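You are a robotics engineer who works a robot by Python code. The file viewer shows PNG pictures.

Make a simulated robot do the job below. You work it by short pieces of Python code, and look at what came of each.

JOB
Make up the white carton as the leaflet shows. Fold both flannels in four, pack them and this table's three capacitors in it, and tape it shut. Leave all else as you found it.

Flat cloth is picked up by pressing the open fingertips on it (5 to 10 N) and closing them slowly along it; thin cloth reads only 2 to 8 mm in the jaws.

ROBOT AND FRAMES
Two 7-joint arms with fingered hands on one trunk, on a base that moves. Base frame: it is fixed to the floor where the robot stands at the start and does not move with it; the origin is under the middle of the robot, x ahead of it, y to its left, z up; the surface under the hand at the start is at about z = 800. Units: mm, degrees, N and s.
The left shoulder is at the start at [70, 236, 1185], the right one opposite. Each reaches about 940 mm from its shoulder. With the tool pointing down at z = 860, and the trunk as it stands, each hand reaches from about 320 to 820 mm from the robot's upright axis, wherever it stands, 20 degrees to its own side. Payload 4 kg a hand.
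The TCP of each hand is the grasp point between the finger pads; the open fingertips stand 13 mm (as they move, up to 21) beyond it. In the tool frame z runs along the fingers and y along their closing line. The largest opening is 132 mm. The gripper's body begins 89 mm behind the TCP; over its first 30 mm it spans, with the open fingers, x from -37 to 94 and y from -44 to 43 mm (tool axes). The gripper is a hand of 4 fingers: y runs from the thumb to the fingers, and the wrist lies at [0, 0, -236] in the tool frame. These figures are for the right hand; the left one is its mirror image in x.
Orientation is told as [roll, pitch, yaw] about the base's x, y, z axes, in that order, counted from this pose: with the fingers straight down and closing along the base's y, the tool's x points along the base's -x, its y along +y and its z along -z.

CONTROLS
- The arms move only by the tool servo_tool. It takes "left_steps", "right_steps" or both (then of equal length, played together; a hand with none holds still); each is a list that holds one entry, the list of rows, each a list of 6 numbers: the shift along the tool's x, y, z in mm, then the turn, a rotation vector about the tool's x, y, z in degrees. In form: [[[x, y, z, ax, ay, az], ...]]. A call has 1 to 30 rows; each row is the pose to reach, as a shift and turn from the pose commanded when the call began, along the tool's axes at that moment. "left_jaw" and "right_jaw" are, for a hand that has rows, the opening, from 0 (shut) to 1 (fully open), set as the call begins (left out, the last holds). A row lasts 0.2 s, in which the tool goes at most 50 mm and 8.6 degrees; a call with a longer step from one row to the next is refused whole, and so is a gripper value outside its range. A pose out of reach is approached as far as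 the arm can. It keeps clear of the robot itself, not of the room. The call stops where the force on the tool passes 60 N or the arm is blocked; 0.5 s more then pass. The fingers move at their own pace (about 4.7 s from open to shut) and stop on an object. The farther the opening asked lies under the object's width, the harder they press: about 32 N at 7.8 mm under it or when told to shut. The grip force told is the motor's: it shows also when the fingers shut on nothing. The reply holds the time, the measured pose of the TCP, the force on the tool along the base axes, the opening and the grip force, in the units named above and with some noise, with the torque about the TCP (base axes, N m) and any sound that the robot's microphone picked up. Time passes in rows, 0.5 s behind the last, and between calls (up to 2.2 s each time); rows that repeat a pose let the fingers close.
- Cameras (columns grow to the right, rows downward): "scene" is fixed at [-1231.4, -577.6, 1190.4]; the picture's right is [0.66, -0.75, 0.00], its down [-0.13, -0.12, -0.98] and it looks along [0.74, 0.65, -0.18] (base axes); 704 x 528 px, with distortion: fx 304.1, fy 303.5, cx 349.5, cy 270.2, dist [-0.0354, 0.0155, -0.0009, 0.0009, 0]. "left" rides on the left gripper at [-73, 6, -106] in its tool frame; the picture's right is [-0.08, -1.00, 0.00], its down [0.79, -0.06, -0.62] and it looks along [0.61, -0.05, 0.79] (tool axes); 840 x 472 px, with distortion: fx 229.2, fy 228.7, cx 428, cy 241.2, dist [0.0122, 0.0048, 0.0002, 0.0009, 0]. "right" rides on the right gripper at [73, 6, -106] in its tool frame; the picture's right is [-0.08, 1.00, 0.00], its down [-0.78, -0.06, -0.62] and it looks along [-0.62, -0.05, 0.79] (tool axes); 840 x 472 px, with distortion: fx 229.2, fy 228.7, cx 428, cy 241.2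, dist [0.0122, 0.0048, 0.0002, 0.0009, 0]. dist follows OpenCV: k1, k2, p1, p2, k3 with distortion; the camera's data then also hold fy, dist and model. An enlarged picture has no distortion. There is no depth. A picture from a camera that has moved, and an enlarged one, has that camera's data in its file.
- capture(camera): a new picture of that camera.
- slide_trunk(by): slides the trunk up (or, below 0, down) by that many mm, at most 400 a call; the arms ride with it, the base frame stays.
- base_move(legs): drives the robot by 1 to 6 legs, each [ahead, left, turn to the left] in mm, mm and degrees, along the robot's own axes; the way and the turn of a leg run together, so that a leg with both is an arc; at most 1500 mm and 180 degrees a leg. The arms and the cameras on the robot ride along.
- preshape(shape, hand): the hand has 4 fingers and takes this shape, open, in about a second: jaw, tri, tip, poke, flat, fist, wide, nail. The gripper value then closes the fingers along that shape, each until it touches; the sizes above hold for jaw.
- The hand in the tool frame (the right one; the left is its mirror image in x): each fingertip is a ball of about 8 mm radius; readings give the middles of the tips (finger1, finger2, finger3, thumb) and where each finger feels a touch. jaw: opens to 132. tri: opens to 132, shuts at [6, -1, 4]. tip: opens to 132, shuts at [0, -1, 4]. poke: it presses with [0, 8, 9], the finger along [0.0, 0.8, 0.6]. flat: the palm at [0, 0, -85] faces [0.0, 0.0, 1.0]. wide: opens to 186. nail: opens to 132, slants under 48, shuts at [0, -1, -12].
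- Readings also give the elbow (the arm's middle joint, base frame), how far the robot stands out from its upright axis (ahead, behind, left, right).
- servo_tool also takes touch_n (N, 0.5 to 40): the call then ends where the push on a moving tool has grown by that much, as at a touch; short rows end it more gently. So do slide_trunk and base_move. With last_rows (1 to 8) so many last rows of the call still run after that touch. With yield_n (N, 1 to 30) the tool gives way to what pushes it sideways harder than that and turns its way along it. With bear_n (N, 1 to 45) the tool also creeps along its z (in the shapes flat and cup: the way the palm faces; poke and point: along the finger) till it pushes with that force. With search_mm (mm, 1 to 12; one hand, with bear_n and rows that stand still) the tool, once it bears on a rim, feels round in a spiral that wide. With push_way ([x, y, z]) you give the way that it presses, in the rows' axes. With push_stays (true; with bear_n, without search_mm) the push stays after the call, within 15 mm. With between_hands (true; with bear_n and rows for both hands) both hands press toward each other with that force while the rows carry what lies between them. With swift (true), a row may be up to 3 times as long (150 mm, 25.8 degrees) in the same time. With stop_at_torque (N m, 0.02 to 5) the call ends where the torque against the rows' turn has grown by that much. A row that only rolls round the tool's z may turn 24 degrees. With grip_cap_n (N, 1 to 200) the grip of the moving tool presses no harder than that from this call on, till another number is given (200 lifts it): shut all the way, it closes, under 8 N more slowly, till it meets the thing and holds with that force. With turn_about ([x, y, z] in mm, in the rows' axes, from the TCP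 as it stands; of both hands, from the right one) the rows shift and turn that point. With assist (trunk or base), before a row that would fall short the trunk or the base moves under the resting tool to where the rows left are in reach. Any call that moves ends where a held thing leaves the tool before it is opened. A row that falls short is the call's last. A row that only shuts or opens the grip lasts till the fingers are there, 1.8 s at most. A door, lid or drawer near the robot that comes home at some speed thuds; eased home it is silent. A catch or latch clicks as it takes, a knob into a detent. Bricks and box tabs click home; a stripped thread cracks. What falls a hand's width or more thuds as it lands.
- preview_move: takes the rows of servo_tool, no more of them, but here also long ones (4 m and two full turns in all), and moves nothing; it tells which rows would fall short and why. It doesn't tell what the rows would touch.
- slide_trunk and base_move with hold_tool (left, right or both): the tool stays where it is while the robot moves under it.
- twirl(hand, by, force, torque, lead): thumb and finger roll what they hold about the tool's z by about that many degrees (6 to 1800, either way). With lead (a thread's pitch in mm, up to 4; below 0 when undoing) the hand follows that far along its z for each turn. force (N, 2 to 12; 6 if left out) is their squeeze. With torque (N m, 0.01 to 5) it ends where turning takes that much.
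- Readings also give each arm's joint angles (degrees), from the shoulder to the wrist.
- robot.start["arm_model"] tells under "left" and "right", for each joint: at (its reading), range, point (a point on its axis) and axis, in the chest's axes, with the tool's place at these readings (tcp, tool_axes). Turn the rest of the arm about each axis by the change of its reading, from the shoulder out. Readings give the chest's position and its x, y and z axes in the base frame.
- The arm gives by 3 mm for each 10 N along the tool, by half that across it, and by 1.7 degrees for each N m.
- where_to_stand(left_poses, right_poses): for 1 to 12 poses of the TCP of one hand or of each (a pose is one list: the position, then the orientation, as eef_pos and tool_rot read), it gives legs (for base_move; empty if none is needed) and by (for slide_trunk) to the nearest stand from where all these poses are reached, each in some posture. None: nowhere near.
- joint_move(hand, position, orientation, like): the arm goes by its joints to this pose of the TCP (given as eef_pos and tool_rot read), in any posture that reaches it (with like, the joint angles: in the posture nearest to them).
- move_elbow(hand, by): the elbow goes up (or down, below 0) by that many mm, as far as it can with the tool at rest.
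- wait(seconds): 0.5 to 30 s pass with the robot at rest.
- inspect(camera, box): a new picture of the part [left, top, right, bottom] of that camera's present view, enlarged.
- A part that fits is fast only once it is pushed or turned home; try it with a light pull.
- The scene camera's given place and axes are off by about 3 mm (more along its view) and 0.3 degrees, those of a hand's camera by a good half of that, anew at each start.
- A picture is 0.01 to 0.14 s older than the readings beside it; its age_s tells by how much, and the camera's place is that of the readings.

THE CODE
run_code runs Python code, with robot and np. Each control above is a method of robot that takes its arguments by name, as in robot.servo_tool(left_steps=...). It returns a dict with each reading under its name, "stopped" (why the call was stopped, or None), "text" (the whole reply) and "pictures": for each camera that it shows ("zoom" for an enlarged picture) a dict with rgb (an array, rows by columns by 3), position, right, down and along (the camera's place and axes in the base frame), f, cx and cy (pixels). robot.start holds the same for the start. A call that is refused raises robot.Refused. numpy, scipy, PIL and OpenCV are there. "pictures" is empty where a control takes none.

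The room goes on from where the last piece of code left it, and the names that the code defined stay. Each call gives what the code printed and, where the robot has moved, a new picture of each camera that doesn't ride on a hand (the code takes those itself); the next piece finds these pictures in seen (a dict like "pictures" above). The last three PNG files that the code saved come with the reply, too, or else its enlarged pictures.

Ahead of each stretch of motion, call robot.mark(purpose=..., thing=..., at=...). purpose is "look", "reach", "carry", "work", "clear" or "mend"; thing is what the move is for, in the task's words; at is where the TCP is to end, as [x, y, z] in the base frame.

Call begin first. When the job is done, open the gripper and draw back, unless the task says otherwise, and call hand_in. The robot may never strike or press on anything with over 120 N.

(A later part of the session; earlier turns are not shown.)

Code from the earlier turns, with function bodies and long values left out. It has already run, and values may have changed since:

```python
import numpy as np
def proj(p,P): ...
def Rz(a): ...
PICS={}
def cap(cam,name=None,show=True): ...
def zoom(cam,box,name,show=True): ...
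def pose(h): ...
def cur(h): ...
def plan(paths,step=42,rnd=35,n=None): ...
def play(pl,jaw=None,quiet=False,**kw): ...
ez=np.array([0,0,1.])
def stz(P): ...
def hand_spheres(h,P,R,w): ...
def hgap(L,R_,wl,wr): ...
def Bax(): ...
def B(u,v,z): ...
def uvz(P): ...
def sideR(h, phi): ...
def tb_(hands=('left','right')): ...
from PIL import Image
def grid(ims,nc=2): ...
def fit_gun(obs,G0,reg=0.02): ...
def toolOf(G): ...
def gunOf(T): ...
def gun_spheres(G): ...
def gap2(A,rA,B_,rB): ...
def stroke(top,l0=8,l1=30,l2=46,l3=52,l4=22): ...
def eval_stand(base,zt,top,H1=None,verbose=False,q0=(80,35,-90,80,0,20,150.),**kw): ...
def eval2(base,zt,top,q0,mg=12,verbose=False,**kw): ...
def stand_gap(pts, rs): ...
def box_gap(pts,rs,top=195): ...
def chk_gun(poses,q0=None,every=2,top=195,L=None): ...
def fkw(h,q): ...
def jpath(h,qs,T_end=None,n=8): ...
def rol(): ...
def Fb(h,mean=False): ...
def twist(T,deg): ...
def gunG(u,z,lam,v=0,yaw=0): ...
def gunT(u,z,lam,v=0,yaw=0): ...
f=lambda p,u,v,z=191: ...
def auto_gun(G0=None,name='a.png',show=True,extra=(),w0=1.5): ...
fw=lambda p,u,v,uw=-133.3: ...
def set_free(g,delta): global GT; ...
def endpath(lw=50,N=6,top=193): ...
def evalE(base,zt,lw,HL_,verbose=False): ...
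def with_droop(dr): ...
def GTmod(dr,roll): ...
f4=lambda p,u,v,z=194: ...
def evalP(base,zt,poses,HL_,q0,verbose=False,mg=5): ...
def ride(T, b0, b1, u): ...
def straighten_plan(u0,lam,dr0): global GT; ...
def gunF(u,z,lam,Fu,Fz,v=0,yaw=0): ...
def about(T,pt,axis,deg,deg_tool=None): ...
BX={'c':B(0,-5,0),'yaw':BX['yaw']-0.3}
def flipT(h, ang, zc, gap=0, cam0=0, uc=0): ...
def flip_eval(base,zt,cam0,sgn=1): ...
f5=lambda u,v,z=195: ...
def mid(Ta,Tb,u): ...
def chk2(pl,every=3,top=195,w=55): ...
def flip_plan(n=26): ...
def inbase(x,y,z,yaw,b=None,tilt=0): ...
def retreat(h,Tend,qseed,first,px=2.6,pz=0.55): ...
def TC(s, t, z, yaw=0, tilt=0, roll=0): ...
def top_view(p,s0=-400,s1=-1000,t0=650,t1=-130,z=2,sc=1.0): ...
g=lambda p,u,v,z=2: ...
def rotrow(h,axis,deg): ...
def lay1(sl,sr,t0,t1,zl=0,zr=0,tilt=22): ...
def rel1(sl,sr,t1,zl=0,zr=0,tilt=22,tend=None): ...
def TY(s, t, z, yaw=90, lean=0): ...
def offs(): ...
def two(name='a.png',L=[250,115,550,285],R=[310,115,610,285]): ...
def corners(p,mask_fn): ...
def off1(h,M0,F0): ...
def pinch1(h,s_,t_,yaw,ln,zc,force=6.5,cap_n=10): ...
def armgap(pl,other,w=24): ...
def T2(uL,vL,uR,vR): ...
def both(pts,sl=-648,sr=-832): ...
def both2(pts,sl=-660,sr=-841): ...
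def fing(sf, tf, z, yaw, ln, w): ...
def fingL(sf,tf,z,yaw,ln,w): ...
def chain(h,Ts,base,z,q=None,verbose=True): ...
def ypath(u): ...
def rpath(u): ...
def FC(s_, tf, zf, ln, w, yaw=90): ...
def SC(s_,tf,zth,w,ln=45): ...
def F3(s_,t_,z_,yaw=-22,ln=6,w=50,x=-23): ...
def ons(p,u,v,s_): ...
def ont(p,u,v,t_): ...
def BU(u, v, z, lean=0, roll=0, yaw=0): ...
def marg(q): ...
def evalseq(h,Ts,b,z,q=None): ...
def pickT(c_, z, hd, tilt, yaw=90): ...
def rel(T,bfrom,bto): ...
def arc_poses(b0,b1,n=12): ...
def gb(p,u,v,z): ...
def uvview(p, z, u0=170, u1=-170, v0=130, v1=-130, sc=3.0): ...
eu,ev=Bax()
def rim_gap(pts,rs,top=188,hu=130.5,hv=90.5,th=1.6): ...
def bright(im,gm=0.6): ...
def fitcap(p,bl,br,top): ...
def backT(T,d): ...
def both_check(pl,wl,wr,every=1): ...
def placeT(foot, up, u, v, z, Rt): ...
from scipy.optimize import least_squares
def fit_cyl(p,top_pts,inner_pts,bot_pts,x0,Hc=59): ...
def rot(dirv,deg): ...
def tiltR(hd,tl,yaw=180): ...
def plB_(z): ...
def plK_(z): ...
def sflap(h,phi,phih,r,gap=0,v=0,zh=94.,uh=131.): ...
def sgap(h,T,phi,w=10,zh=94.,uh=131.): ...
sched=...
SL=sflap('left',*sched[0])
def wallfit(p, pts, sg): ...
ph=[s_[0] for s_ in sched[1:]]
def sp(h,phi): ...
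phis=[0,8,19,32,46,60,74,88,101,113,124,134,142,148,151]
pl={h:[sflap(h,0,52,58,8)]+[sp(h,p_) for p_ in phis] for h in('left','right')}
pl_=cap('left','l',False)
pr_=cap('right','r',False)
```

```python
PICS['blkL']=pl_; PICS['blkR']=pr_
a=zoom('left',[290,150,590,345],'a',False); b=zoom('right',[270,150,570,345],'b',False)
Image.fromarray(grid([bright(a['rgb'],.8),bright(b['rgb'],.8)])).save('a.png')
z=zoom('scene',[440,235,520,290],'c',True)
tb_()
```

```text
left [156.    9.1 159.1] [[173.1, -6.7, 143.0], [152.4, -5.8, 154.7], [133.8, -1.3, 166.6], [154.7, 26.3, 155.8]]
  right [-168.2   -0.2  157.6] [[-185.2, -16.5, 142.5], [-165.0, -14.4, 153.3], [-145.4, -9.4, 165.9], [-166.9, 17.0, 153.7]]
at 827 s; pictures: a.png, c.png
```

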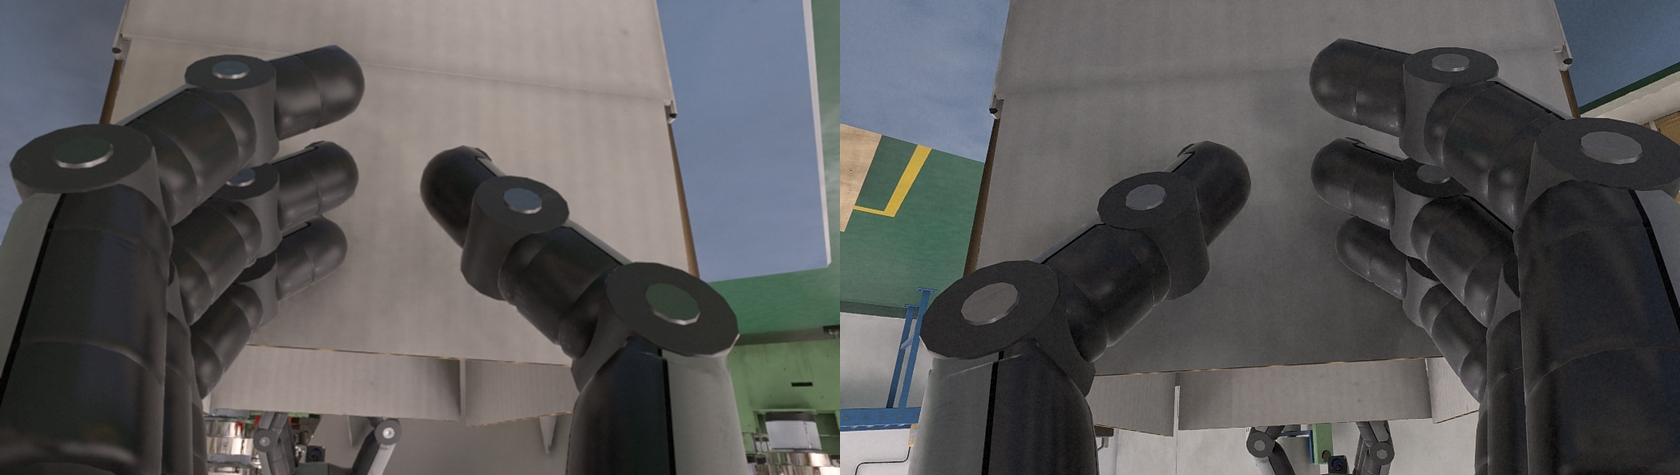

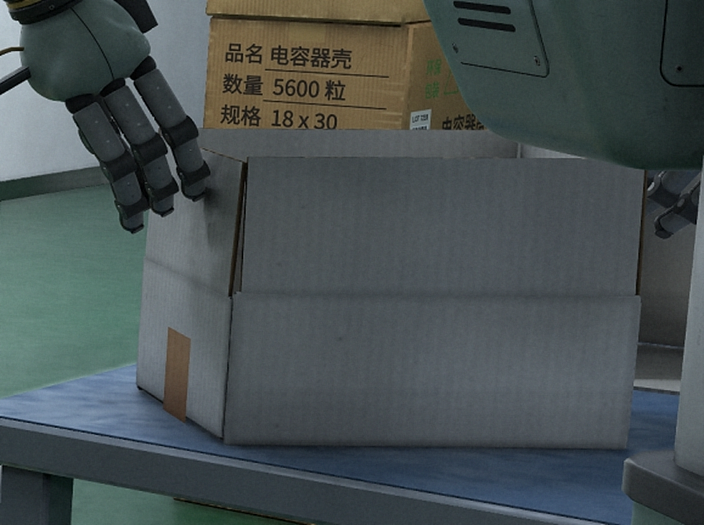

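```python
def wallfit2(p,pts,sg):
    def res(x):
        Rr=Rz(x[3]); c0=B(x[0],x[1],x[2])
        W=[c0+Rr@(ev*s_*92)+ez*z_ for z_ in(1.5,95.5) for s_ in(sg,-sg)]
        return (proj(p,np.array(W))-np.array(pts)).ravel()
    s_=least_squares(res,[sg*132,0,0,0]); return s_.x.round(1),s_.fun.round(1)
print(wallfit2(pl_,[(533,106),(341,80),(549,189),(317,166)],1))
print(wallfit2(pr_,[(517,83),(322,107),(541,167),(305,190)],-1))
print('before'); 
```

```text
(array([126.1,  17.7,   4.1,   0.6]), array([ 1.2,  1.6, -0.8,  2. ,  0.2, -1. , -0.4, -2. ]))
(array([-141.1,    7.7,    5.8,   -1.3]), array([ 0. ,  1.1, -0.9,  1.2,  0.6, -1. ,  0.1, -0.9]))
before
at 827 s; pictures: none, as the robot has not moved
```

```python
BX['c']=BX['c']-6.5*eu+12.7*ev; BX['yaw']=BX['yaw']-0.7; eu,ev=Bax()
print(wallfit2(pl_,[(533,106),(341,80),(549,189),(317,166)],1)[0],wallfit2(pr_,[(517,83),(322,107),(541,167),(305,190)],-1)[0])
OFFH={'left':0.5*eu+3*ev+3*ez,'right':-2.5*eu-3*ev+4*ez}
def off(h,T): return (T[0]+OFFH[h],T[1])
def unoff(h,T): return (T[0]-OFFH[h],T[1])
RI=sideR('left',84)
for v_ in(-35,-45,-52,-58):
    T=(B(78,v_,166),RI); print(v_,rim_gap(*hand_spheres('left',*T,14)))
for v_ in(-40,-46,-52,-58):
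    T=unoff('right',sflap('right',45,66,56,0,v_)); print('R',v_,uvz(T[0]).round(),rim_gap(*hand_spheres('right',*T,14))[3], hgap((B(78,-55,166),RI),T,14,14))
```

```text
[132.6   3.4   4.1   1.3] [-134.7   -3.4    5.8   -0.6]
-35 [15, 174, 74, 10]
-45 [15, 174, 84, 0]
-52 [15, 174, 91, -5]
-58 [15, 174, 97, -8]
R -40 [-107.  -40.  152.] 0 119.26672383075669
R -46 [-107.  -46.  152.] -4 118.79623239403983
R -52 [-107.  -52.  152.] -8 118.56044255905081
R -58 [-107.  -58.  152.] -10 118.56044255905081
at 827 s; pictures: none, as the robot has not moved
```

```python
P0,R0_=pose('left')
Lp=[(P0+eu*16+ez*6,R0_),off('left',(B(168,-5,222),sideR('left',70))),off('left',(B(84,-30,222),RI)),off('left',(B(78,-36,168),RI)),off('left',(B(78,-55,167),RI))]
plL=plan({'left':Lp},step=30,rnd=22); n=len(plL['left'])
P1,R1=pose('right'); SR=sflap('right',0,52,58,6,-24)
plR=plan({'right':[(P1-eu*14+ez*2,R1),SR]},n=5,rnd=10)
pl={'left':plL['left'],'right':plR['right']+[SR]*(n-5)}
for T in pl['left']: print(uvz(T[0]).round(),rim_gap(*hand_spheres('left',*unoff('left',T),14)))
robot.mark(purpose='mend',thing="carton's near long flap",at=[float(x) for x in Lp[-1][0]])
r=play(pl)
print(Fb('left'),Fb('right'))
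pl_=cap('left','l',False); pr_=cap('right','r',False)
Image.fromarray(grid([bright(pl_['rgb'],.7),bright(pr_['rgb'],.7)])).save('a.png')
z=zoom('scene',[440,225,520,290],'c',True)
```

```text
[171.  -6. 163.] [7, 268, 75, 47]
[175.  -5. 182.] [11, 272, 77, 51]
[171.  -3. 208.] [17, 268, 77, 59]
[156.  -6. 224.] [27, 255, 79, 62]
[131. -13. 225.] [21, 230, 82, 53]
[105. -21. 225.] [17, 204, 89, 44]
[ 84. -28. 212.] [18, 182, 89, 32]
[ 80. -32. 186.] [15, 176, 80, 15]
[ 79. -43. 170.] [15, 174, 85, 1]
[ 78. -52. 170.] [15, 174, 94, -5]
t 830.3 stopped=None base=[125.4, -349.3, 39.9] chestz=1240.1
 L P[578.1, 15.5, 964.9] rpy[0.2, 5.6, 129.0] F[0.8, 0.3, -0.5] M[-0.04, 0.07, 0.01] w14.0 g0.0 q[111, 6, -117, 80, -63, 26, -15]
 R P[748.7, -146.3, 956.3] rpy[0.6, -37.8, 130.3] F[0.4, -0.2, 0.2] M[0.01, 0.04, 0.0] w14.0 g0.0 q[106, 50, -122, 80, -47, 45, -47]
  >> left_touch: [[-23.2, 47.4, -28.9], -, -, -] | left joints allow a turn about the tool's z of: [180.0, -190.0] | right joints allow a turn about the tool's z of: [240.0, -140.0] | stops so far: 1, the hardest at 85 N
(array([-0.3,  0.8, -0.5]), array([0.1, 0. , 0. ])) (array([-0.4,  0.2,  0.2]), array([0., 0., 0.]))
at 830 s; pictures: scene, a.png, c.png
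```

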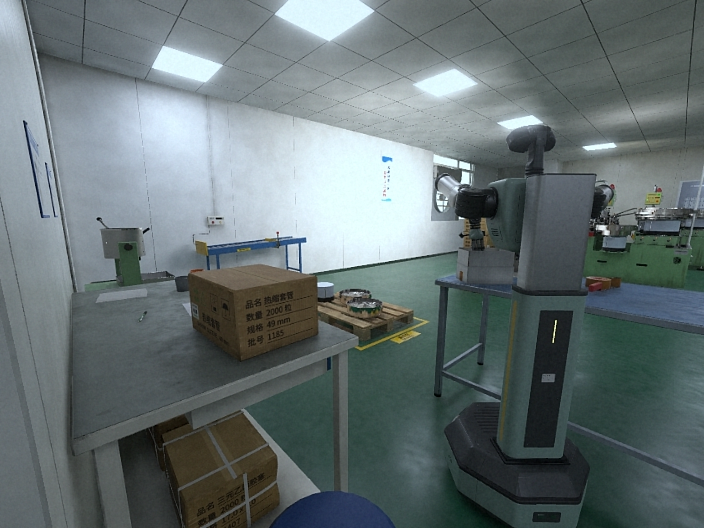

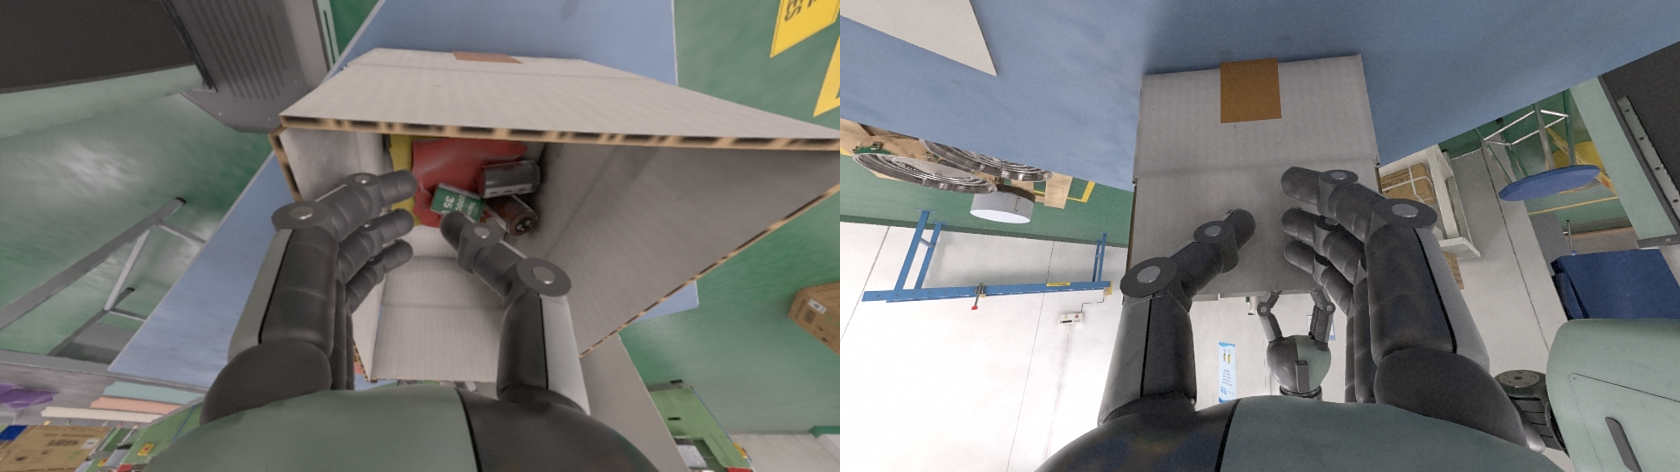

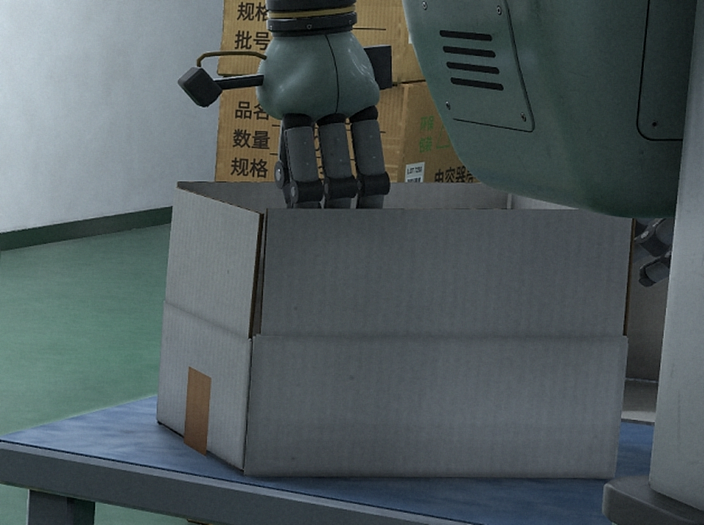

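```python
a=zoom('left',[375,125,565,260],'a',False); Image.fromarray(bright(a['rgb'],.5)).save('a.png')
b=zoom('left',[240,95,330,165],'b',False); c=zoom('left',[335,270,425,390],'c',False)
Image.fromarray(grid([bright(b['rgb'],.8),bright(c['rgb'],.8)])).save('b.png')
Image.fromarray(bright(uvview(pl_,34,140,-140,100,-100,3),.5)).save('c.png')
print(uvz(a['position']))
```

```text
[153.1 -59.9 265.5]
at 830 s; pictures: a.png, b.png, c.png
```

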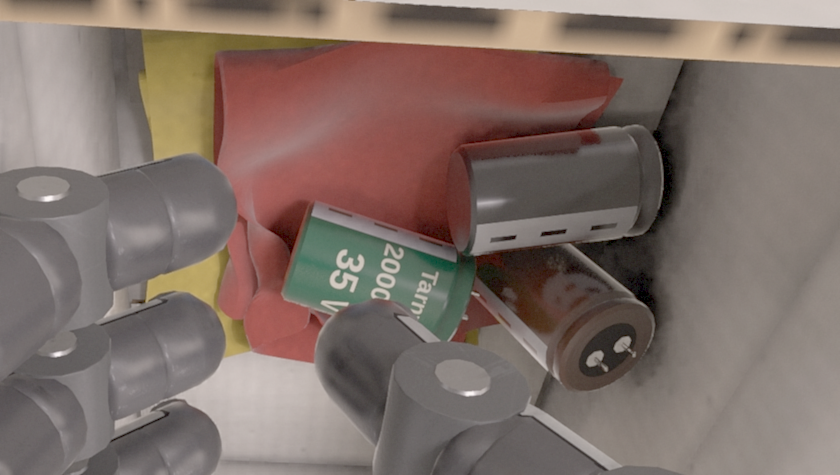

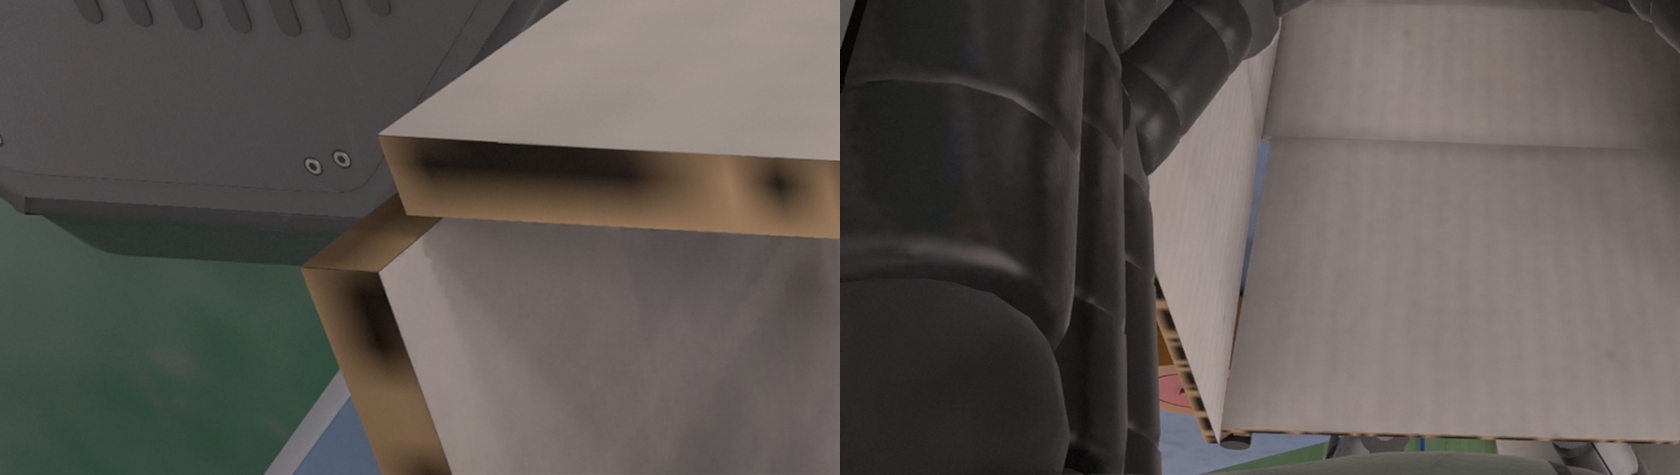

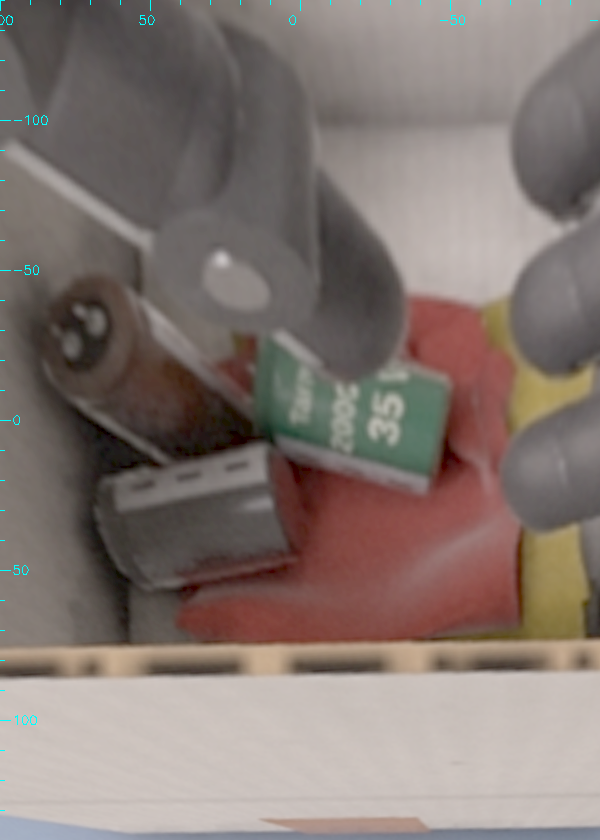

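```python
print(wallfit2(pr_,[(521,54),(303,75),(540,160),(295,180)],-1))
d=zoom('right',[280,40,560,200],'d',True)
for nm,px,z_ in(('black end1',(462,197),36),('black end2',(650,180),30),('green end1',(300,255),34),('green end2',(460,300),34),('brown top',(603,343),66)):
    print(nm,gb(a,*px,z_))
print('floor corner far/R',gb(pl_,497,256,8), 'near/R',gb(pl_,388,255,8))
```

```text
(array([-134.9,  -20.5,    7.4,    0.5]), array([ 0.8,  2.3, -0.6,  2.9,  1.2, -2.3, -1.4, -2.4]))
black end1 [29.8  4.4 36. ]
black end2 [36.6 63.9 30. ]
green end1 [  3.7 -44.4  34. ]
green end2 [-10.8  13.2  34. ]
brown top [-1.3 51.7 66. ]
floor corner far/R [-118.1   67.9    8. ] near/R [-129.3 -111.5    8. ]
at 830 s; pictures: d.png
```

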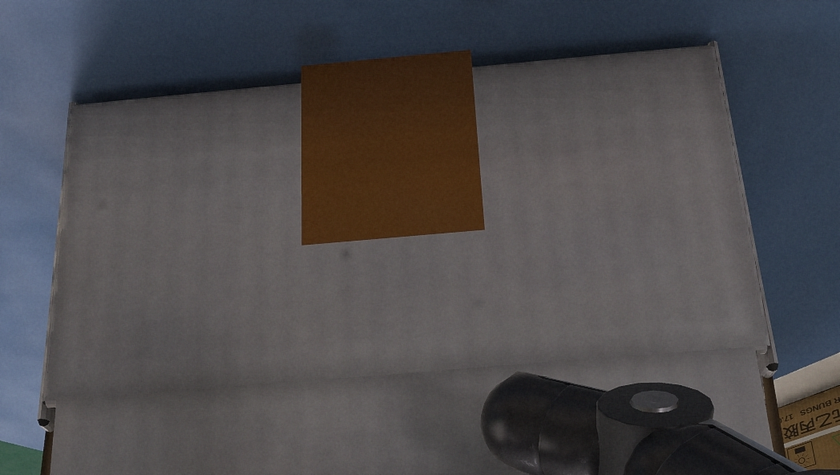

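```python
e_=zoom('left',[320,25,680,130],'e',True)
print([gb(pl_,*q,1) for q in((378,48),(584,60))])
print('short flap near top corner',gb(b,380,134,185),'long flap end',gb(b,302,266,188),gb(b,380,272,188))
print([gb(d,*q,1) for q in((715,42),(70,103))],[gb(d,*q,7) for q in((715,42),(70,103))])
```

```text
[array([ 132.4, -105.9,    1. ]), array([134.8,  77.6,   1. ])]
short flap near top corner [ 128.4 -106.8  185. ] long flap end [ 123.2 -111.   188. ] [ 123.2 -107.3  188. ]
[array([-131.6, -113.4,    1. ]), array([-130.6,   74.5,    1. ])] [array([-136.3, -111. ,    7. ]), array([-135.3,   71.3,    7. ])]
at 830 s; pictures: e.png
```

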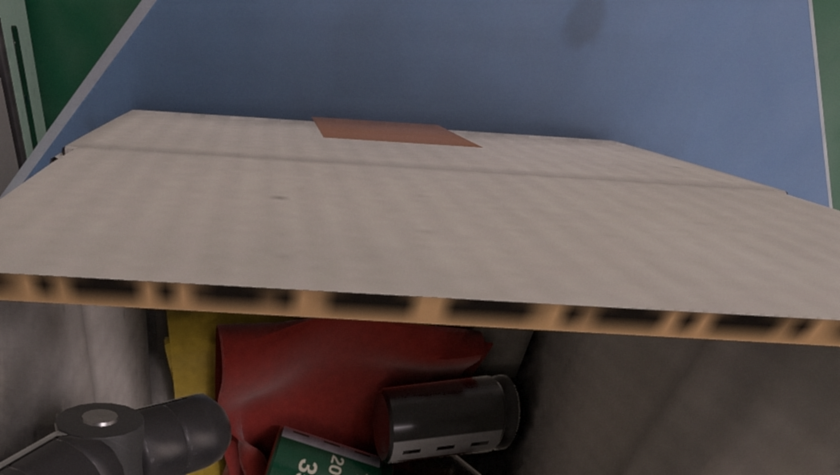

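```python
BX['c']=BX['c']-17.1*ev
P0,R0_=cur('left')
r=play({'left':[(P0-ev*3,R0_),(P0-ev*6,R0_)]})
print(Fb('left'))
pl_=cap('left','l',False); pr_=cap('right','r',False)
b=zoom('left',[240,95,330,165],'b',False); c=zoom('left',[335,270,425,390],'c',False)
Image.fromarray(grid([bright(b['rgb'],.8),bright(c['rgb'],.8)])).save('b.png')
Image.fromarray(grid([bright(pl_['rgb'],.7),bright(pr_['rgb'],.7)])).save('a.png')
```

```text
t 831.1 stopped=None base=[125.5, -349.3, 39.9] chestz=1240.1
 L P[573.2, 12.5, 964.6] rpy[0.2, 5.6, 129.0] F[0.9, 1.1, -0.5] M[-0.07, 0.07, -0.02] w14.0 g0.1 q[111, 6, -116, 81, -63, 26, -14]
  >> left_touch: [[-22.6, 48.2, -29.3], -, -, -] | left joints allow a turn about the tool's z of: [180.0, -190.0] | stops so far: 1, the hardest at 85 N
(array([ 0.3,  1.4, -0.5]), array([ 0.1, -0. , -0. ]))
at 831 s; pictures: scene, b.png, a.png
```

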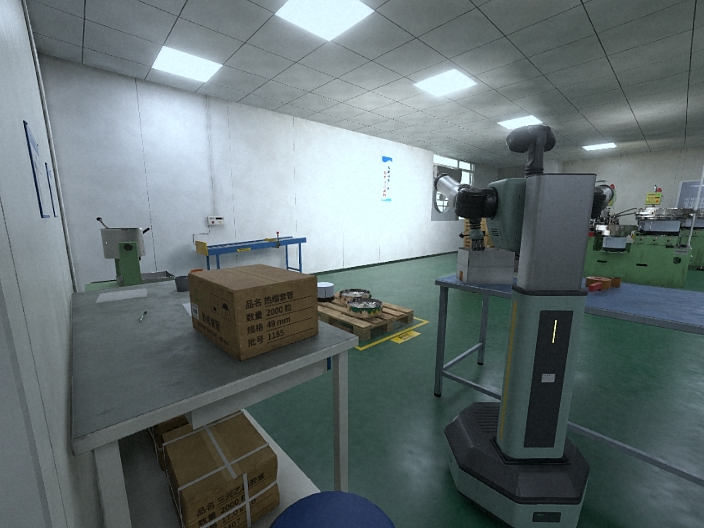

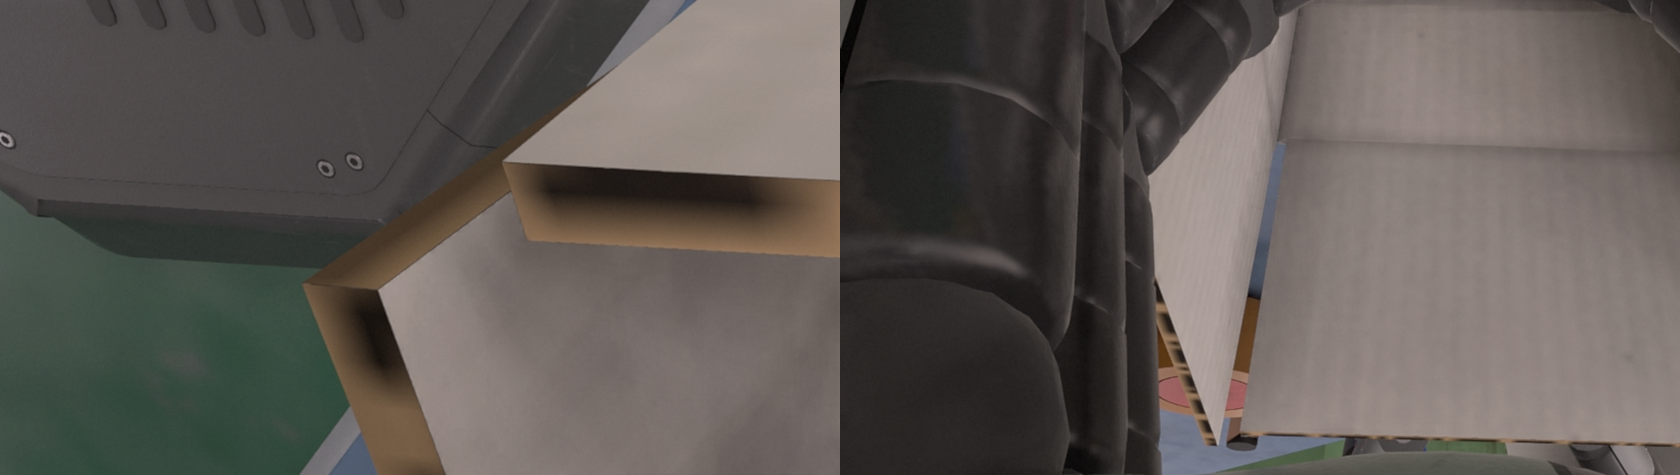

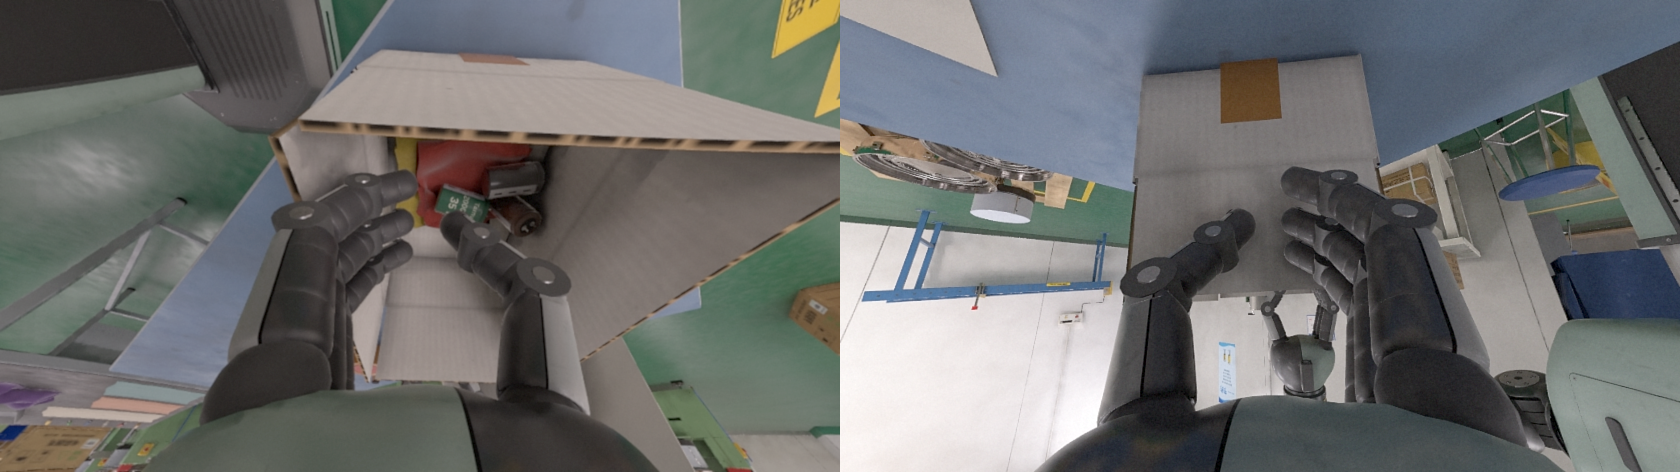

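```python
def sp(h,phi,v=0,gap=0): return sflap(h,phi,np.interp(phi,ph,[s_[1] for s_ in sched[1:]]),np.interp(phi,ph,[s_[2] for s_ in sched[1:]]),gap,v)
rows=[sp('right',p_,v_) for p_,v_ in((0,-10),(6,-14),(13,-19),(21,-25),(29,-31),(37,-37),(44,-41))]
robot.mark(purpose='work',thing="carton's short flaps",at=[float(x) for x in rows[-1][0]])
r=play({'right':rows},touch_n=7)
print(Fb('left'),Fb('right'))
pl_=cap('left','l',False); pr_=cap('right','r',False)
Image.fromarray(grid([bright(pl_['rgb'],.7),bright(pr_['rgb'],.7)])).save('a.png')
```

```text
t 834.4 stopped=None base=[125.4, -349.3, 39.9] chestz=1240.1
 R P[683.0, -122.1, 953.4] rpy[0.3, -25.5, 130.2] F[1.1, -1.3, 0.5] M[0.04, 0.09, 0.02] w13.6 g0.1 q[109, 46, -120, 95, -52, 28, -35]
  >> right_touch: [-, -, [-27.2, 14.5, 14.6], -] | right joints allow a turn about the tool's z of: [220.0, -150.0] | stops so far: 1, the hardest at 85 N
(array([-0.3,  0.5, -0.6]), array([0.1, 0. , 0. ])) (array([-1.7,  0. ,  0.5]), array([0. , 0.1, 0. ]))
at 834 s; pictures: scene, a.png
```

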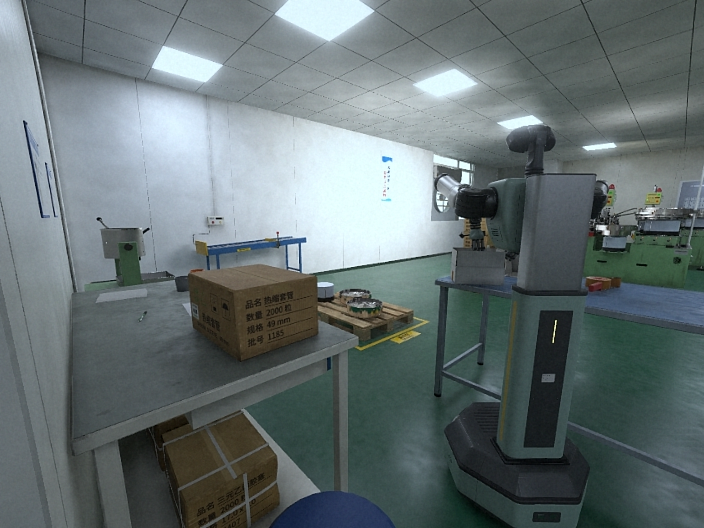

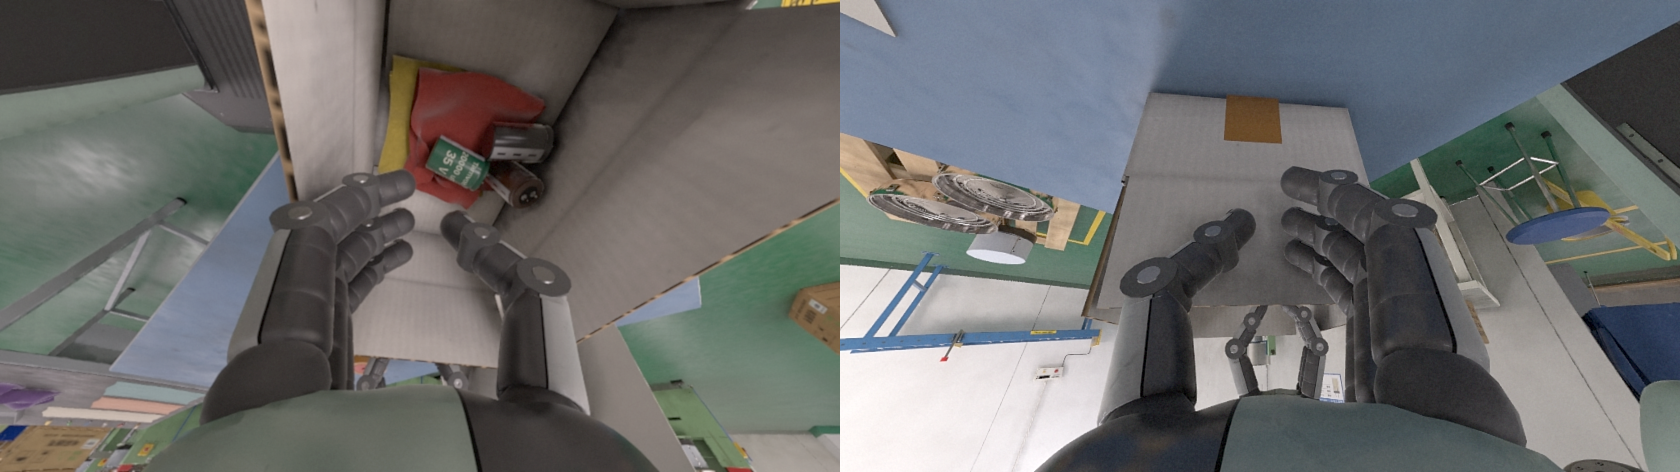

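```python
d=zoom('right',[225,70,565,335],'d',True)
z=zoom('scene',[435,225,525,295],'c',True)
Image.fromarray(np.hstack([bright(uvview(pl_,8,230,-140,130,-130,2.2),.5),bright(uvview(pl_,188,230,-140,130,-130,2.2),.7)])).save('b.png')
print(wallfit2(pr_,[(507,108),(310,92),(524,187),(285,177)],-1))
```

```text
(array([-78.8, -36. ,   4.2,  -9.5]), array([-1.8,  2.5, -0.8,  2.5,  2.8, -1.8, -0.5, -2.2]))
at 834 s; pictures: d.png, c.png, b.png
```

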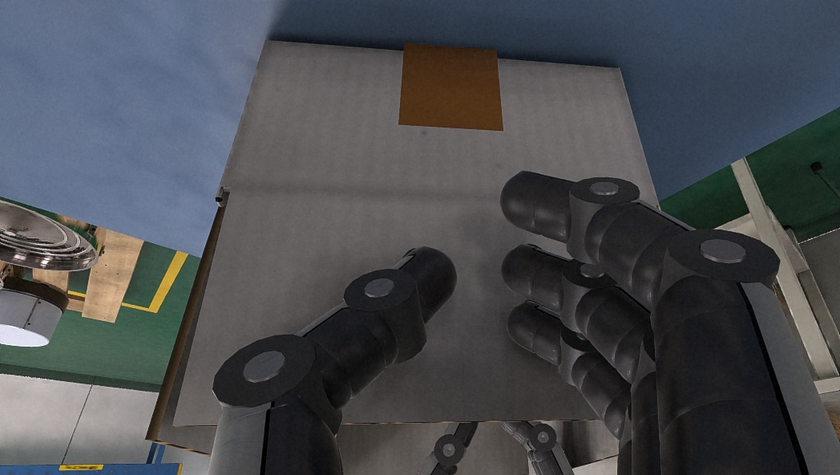

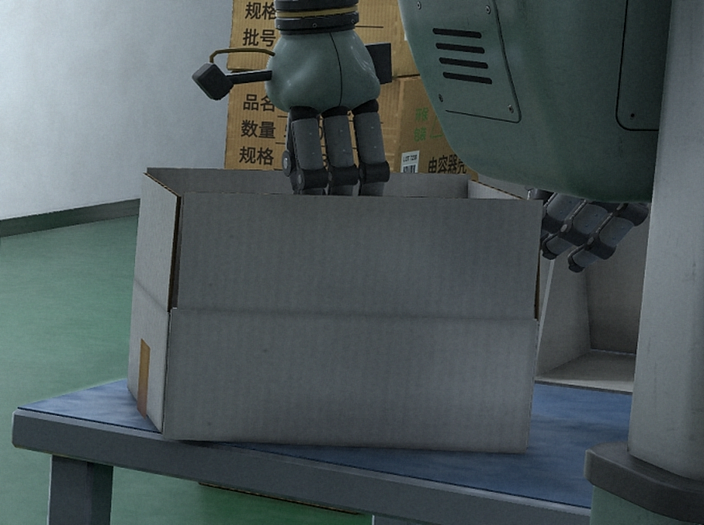

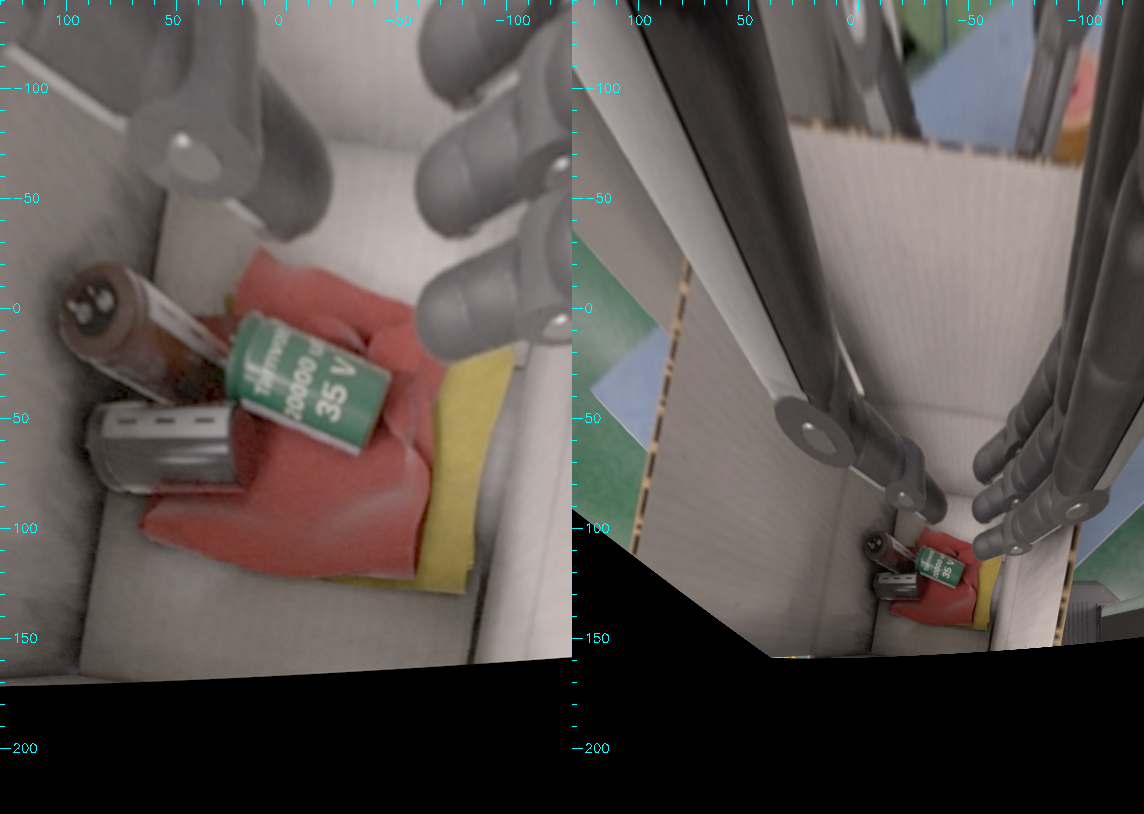

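```python
def setbox_fromR(x,offs):
    global eu,ev
    cR=B(x[0],x[1],0)-offs*[1,1,0]; BX['yaw']=BX['yaw']+x[3]; eu,ev=Bax(); BX['c']=cR+132*eu
setbox_fromR([-78.8,-36,4.2,-9.5],OFFH['right'])
print(BX,stz(BX['c']),stz(B(132,-92,0)))
print(uvz(pose('left')[0]),uvz(pose('right')[0]))
print('near flap top edge',gb(pl_,254,5,191)-[0,3,0],gb(pl_,294,190,191)-[0,3,0],'far',gb(pl_,838,200,191)-[0,3,0],gb(pl_,580,342,191)-[0,3,0])
P0,R0_=cur('left')
Lp=[(P0+ev*8+ez*12,R0_),off('left',(B(40,-22,222),sideR('left',82))),off('left',(B(118,-15,228),sideR('left',76)))]
pl=plan({'left':Lp},step=32,rnd=20)
for T in pl['left']: print(uvz(T[0]).round(),rim_gap(*hand_spheres('left',*unoff('left',T),14)))
robot.mark(purpose='mend',thing="carton's short flaps",at=[float(x) for x in Lp[-1][0]])
r=play(pl)
print(Fb('left'),Fb('right'))
pl_=cap('left','l',False); pr_=cap('right','r',False)
Image.fromarray(grid([bright(pl_['rgb'],.7),bright(pr_['rgb'],.7)])).save('a.png')
```

```text
{'c': array([609. ,  20.7, 798.5]), 'yaw': np.float64(37.54926687932318)} [291.9  14.7   0. ] [ 340.4 -138.6    0. ]
[ 10.4 -35.2 166.2] [-160.6   -8.1  154.9]
near flap top edge [ 84.7 -95.6 191. ] [ 36.4 -95.3 191. ] far [ 76.4  94.  191. ] [-52.   92.8 191. ]
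[ 21. -27. 181.] [79, 112, 75, 16]
[ 31. -22. 205.] [68, 126, 80, 31]
[ 49. -19. 224.] [55, 148, 86, 46]
[ 78. -16. 228.] [33, 177, 85, 50]
[106. -13. 230.] [21, 206, 84, 53]
[119. -12. 231.] [22, 219, 83, 55]
t 836.1 stopped=None base=[125.4, -349.3, 39.9] chestz=1240.1
 L P[542.6, 109.4, 1025.9] rpy[0.3, 13.6, 119.4] F[0.5, -0.1, -0.4] M[0.0, 0.06, 0.01] w13.6 g0.0 q[116, 19, -120, 78, -63, 37, -38]
  >> right_touch: [-, -, [-27.8, 13.9, 13.8], -] | left joints allow a turn about the tool's z of: [150.0, -220.0] | stops so far: 1, the hardest at 85 N
(array([-0.3,  0.4, -0.4]), array([0.1, 0. , 0. ])) (array([-0.9,  0.2,  0.4]), array([0., 0., 0.]))
at 836 s; pictures: scene, a.png
```

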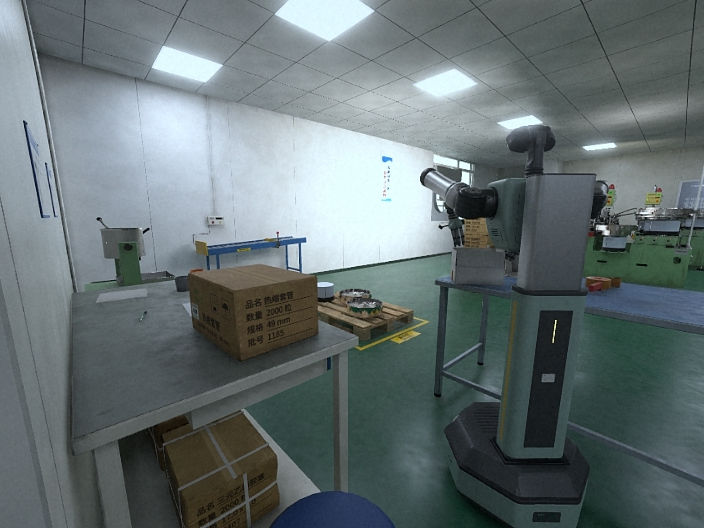

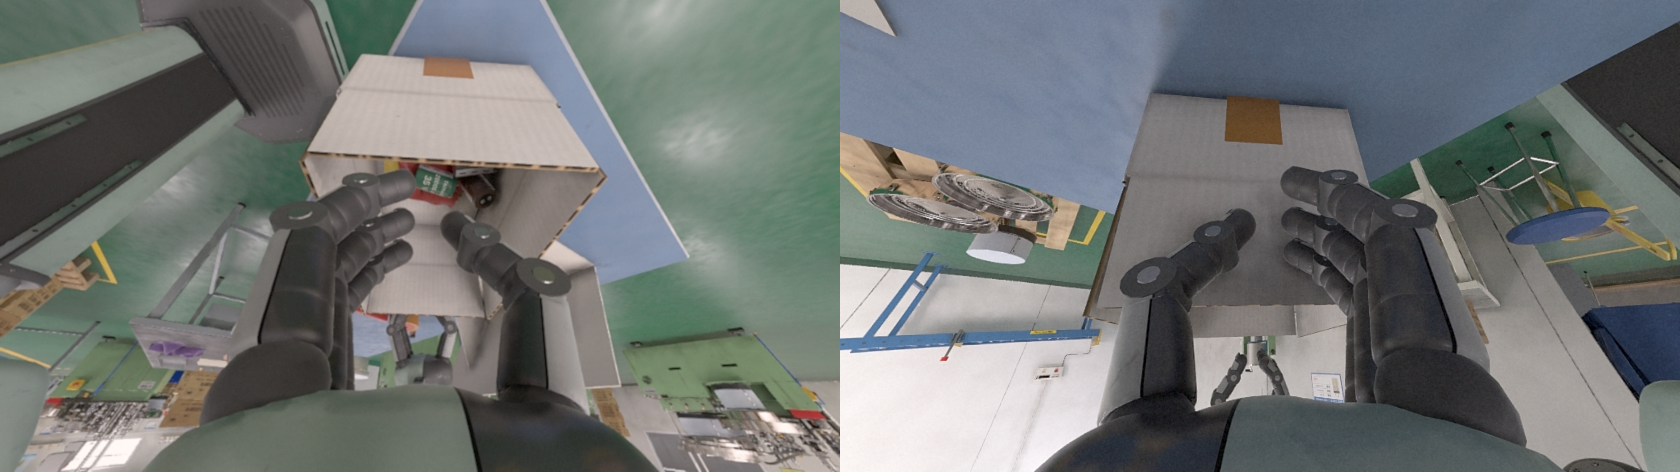

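```python
a=zoom('left',[283,135,343,185],'a',False); b=zoom('left',[570,150,630,200],'b',False)
c=zoom('left',[340,280,400,330],'c',False); d=zoom('left',[455,280,515,330],'d',False)
Image.fromarray(grid([bright(x['rgb'],.8) for x in(a,b,c,d)])).save('a.png')
print(wallfit2(pl_,[(531,66),(361,54),(560,104),(337,91)],1))
```

```text
(array([131.8,   0.5,   6.3,   0.5]), array([ 0.6,  1.1, -0.5,  1.9,  0. , -0.8, -0. , -1.5]))
at 836 s; pictures: a.png
```

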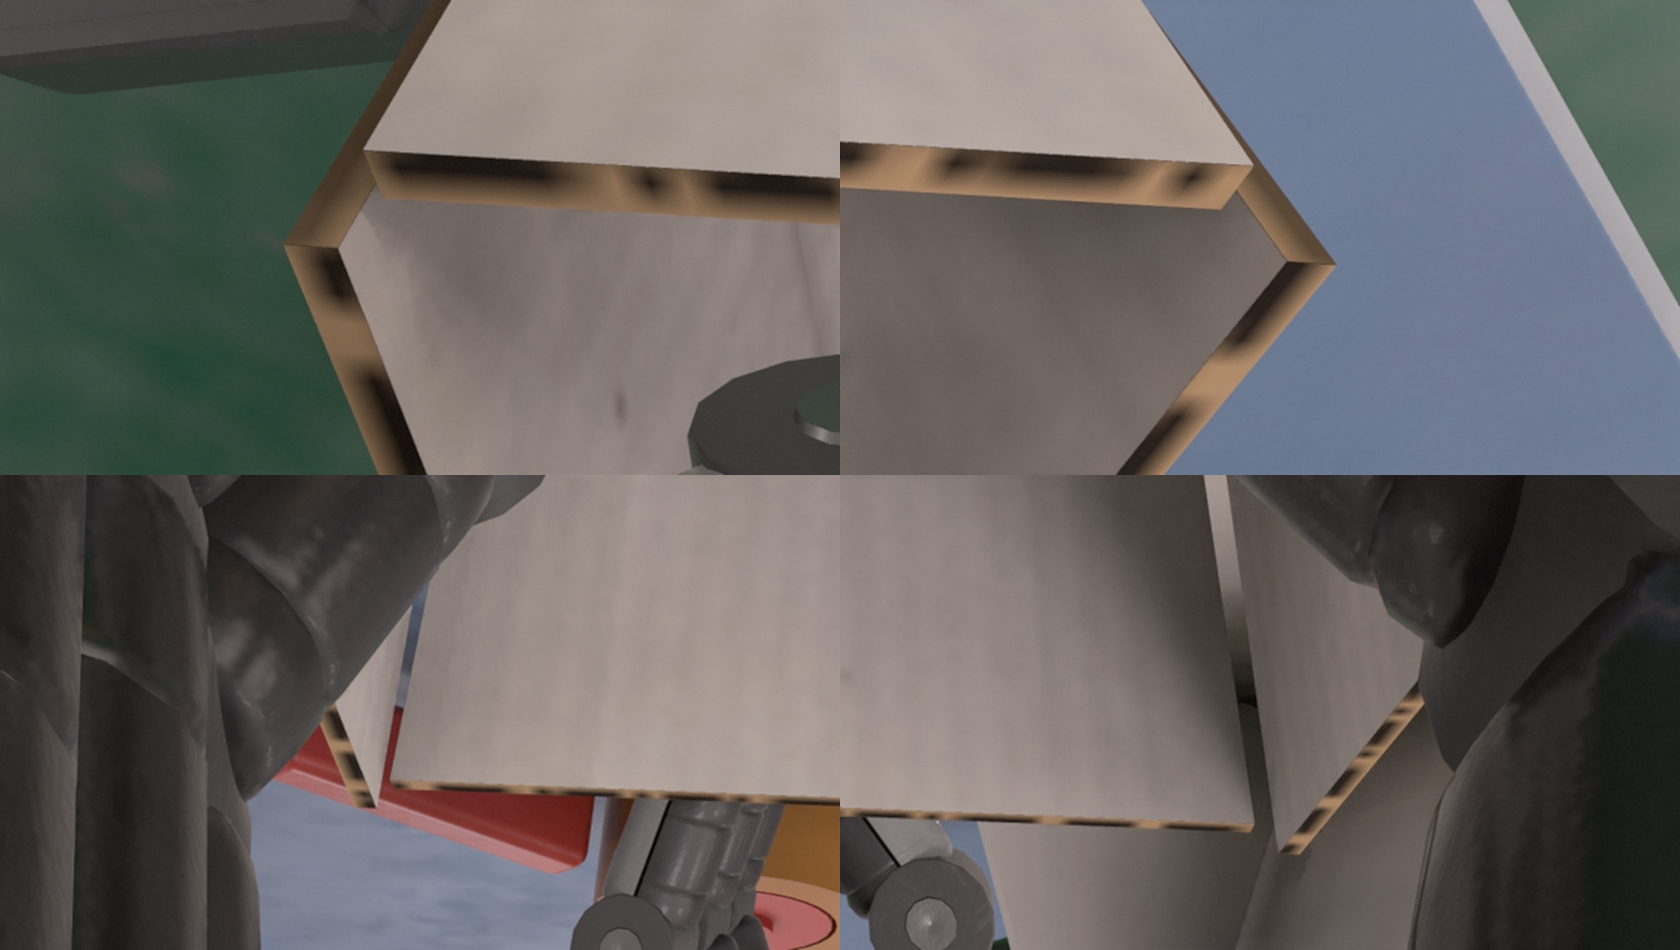

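```python
for dz in (3,):
  for z_ in (188,191):
    print('near L: short',gb(a,385,197,z_),'long',gb(a,338,248,z_+dz),' far L: short',gb(b,382,209,z_),'long',gb(b,447,262,z_+dz))
    print('near R: short',gb(c,390,305,z_),'long',gb(c,376,328,z_+dz),' far R: short',gb(d,412,350,z_),'long',gb(d,443,376,z_+dz))
```

```text
near L: short [124.6 -86.9 188. ] long [122.6 -89.6 191. ]  far L: short [125.9  89.8 188. ] long [124.2  94.  191. ]
near R: short [-129.9  -90.5  188. ] long [-131.9  -92.4  191. ]  far R: short [-127.9   84.   188. ] long [-130.4   89.2  191. ]
near L: short [126.5 -85.3 191. ] long [124.7 -87.8 194. ]  far L: short [127.8  87.3 191. ] long [126.3  91.3 194. ]
near R: short [-121.9  -88.7  191. ] long [-123.6  -90.5  194. ]  far R: short [-119.9   81.6  191. ] long [-122.2   86.6  194. ]
at 836 s; pictures: none, as the robot has not moved
```

```python
OFFH={'left':-0.3*eu+0.5*ev+4*ez,'right':-2.5*eu-3*ev+4*ez}
sched=[(0,62,58,14),(0,62,58,0),(30,64,56,0),(60,70,56,0),(85,80,58,0),(110,80,60,0),(135,81,57,0),(150,82,52,0),(160,82,50,0)]
ph=[s_[0] for s_ in sched[1:]]
print([sgap('left',sp('left',p_),p_) for p_ in(0,15,30)])
SL=sp('left',0,0,5)
plL=plan({'left':[(SL[0]+eu*14+ez*52,mid(cur('left'),SL,0.6)),(SL[0]+eu*8,SL[1]),SL]},step=32,rnd=20); n=len(plL['left'])
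SR=sp('right',2,0,0); print(uvz(SR[0]),uvz(cur('right')[0]))
plR=plan({'right':[SR]},n=n)
for T in plL['left']: print(uvz(T[0]).round(),rim_gap(*hand_spheres('left',*unoff('left',T),14)))
robot.mark(purpose='work',thing="carton's short flaps",at=[float(x) for x in sp('left',155)[0]])
r=play({'left':plL['left'],'right':plR['right']},quiet=True)
r=play({h:[sp(h,p_) for p_ in(3,8,14,20,26)] for h in('left','right')},touch_n=12)
print(Fb('left'),Fb('right'))
pl_=cap('left','l',False); pr_=cap('right','r',False)
Image.fromarray(grid([bright(pl_['rgb'],.7),bright(pr_['rgb'],.7)])).save('a.png')
```

```text
[(np.float64(0.6), 69, 56, 132, 38), (np.float64(0.7), 73, 51, 120, 38), (np.float64(0.7), 75, 42, 106, 38)]
[-164.4   -3.   161.6] [-167.3   -5.2  156. ]
[132. -10. 227.] [22, 232, 77, 59]
[161.  -4. 219.] [22, 260, 74, 63]
[181.   0. 199.] [20, 279, 76, 64]
[177.   0. 169.] [14, 275, 71, 58]
[169.   0. 161.] [6, 267, 65, 53]
t 839.4 stopped=None base=[125.4, -349.3, 39.9] chestz=1239.8
 L P[546.1, 127.1, 960.0] rpy[0.0, 26.2, 119.4] F[-1.6, 3.3, 0.5] M[-0.09, 0.03, -0.06] w13.2 g0.0 q[106, 26, -120, 75, -51, 39, -42]
 R P[667.6, -91.9, 961.3] rpy[0.3, -26.1, 120.9] F[3.0, -3.8, 1.4] M[0.02, 0.13, 0.09] w13.6 g0.0 q[109, 45, -117, 99, -50, 22, -21]
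  >> left_touch: [-, -, [27.7, 13.0, 14.8], -] | right_touch: [-, -, [-27.8, 11.9, 14.3], -] | left joints allow a turn about the tool's z of: [150.0, -230.0] | right joints allow a turn about the tool's z of: [200.0, -160.0] | stops so far: 1, the hardest at 85 N
(array([3.7, 0.3, 0.5]), array([ 0.1, -0.1, -0.1])) (array([-4.8,  0.7,  1.4]), array([0.1, 0.1, 0.1]))
at 839 s; pictures: scene, a.png
```

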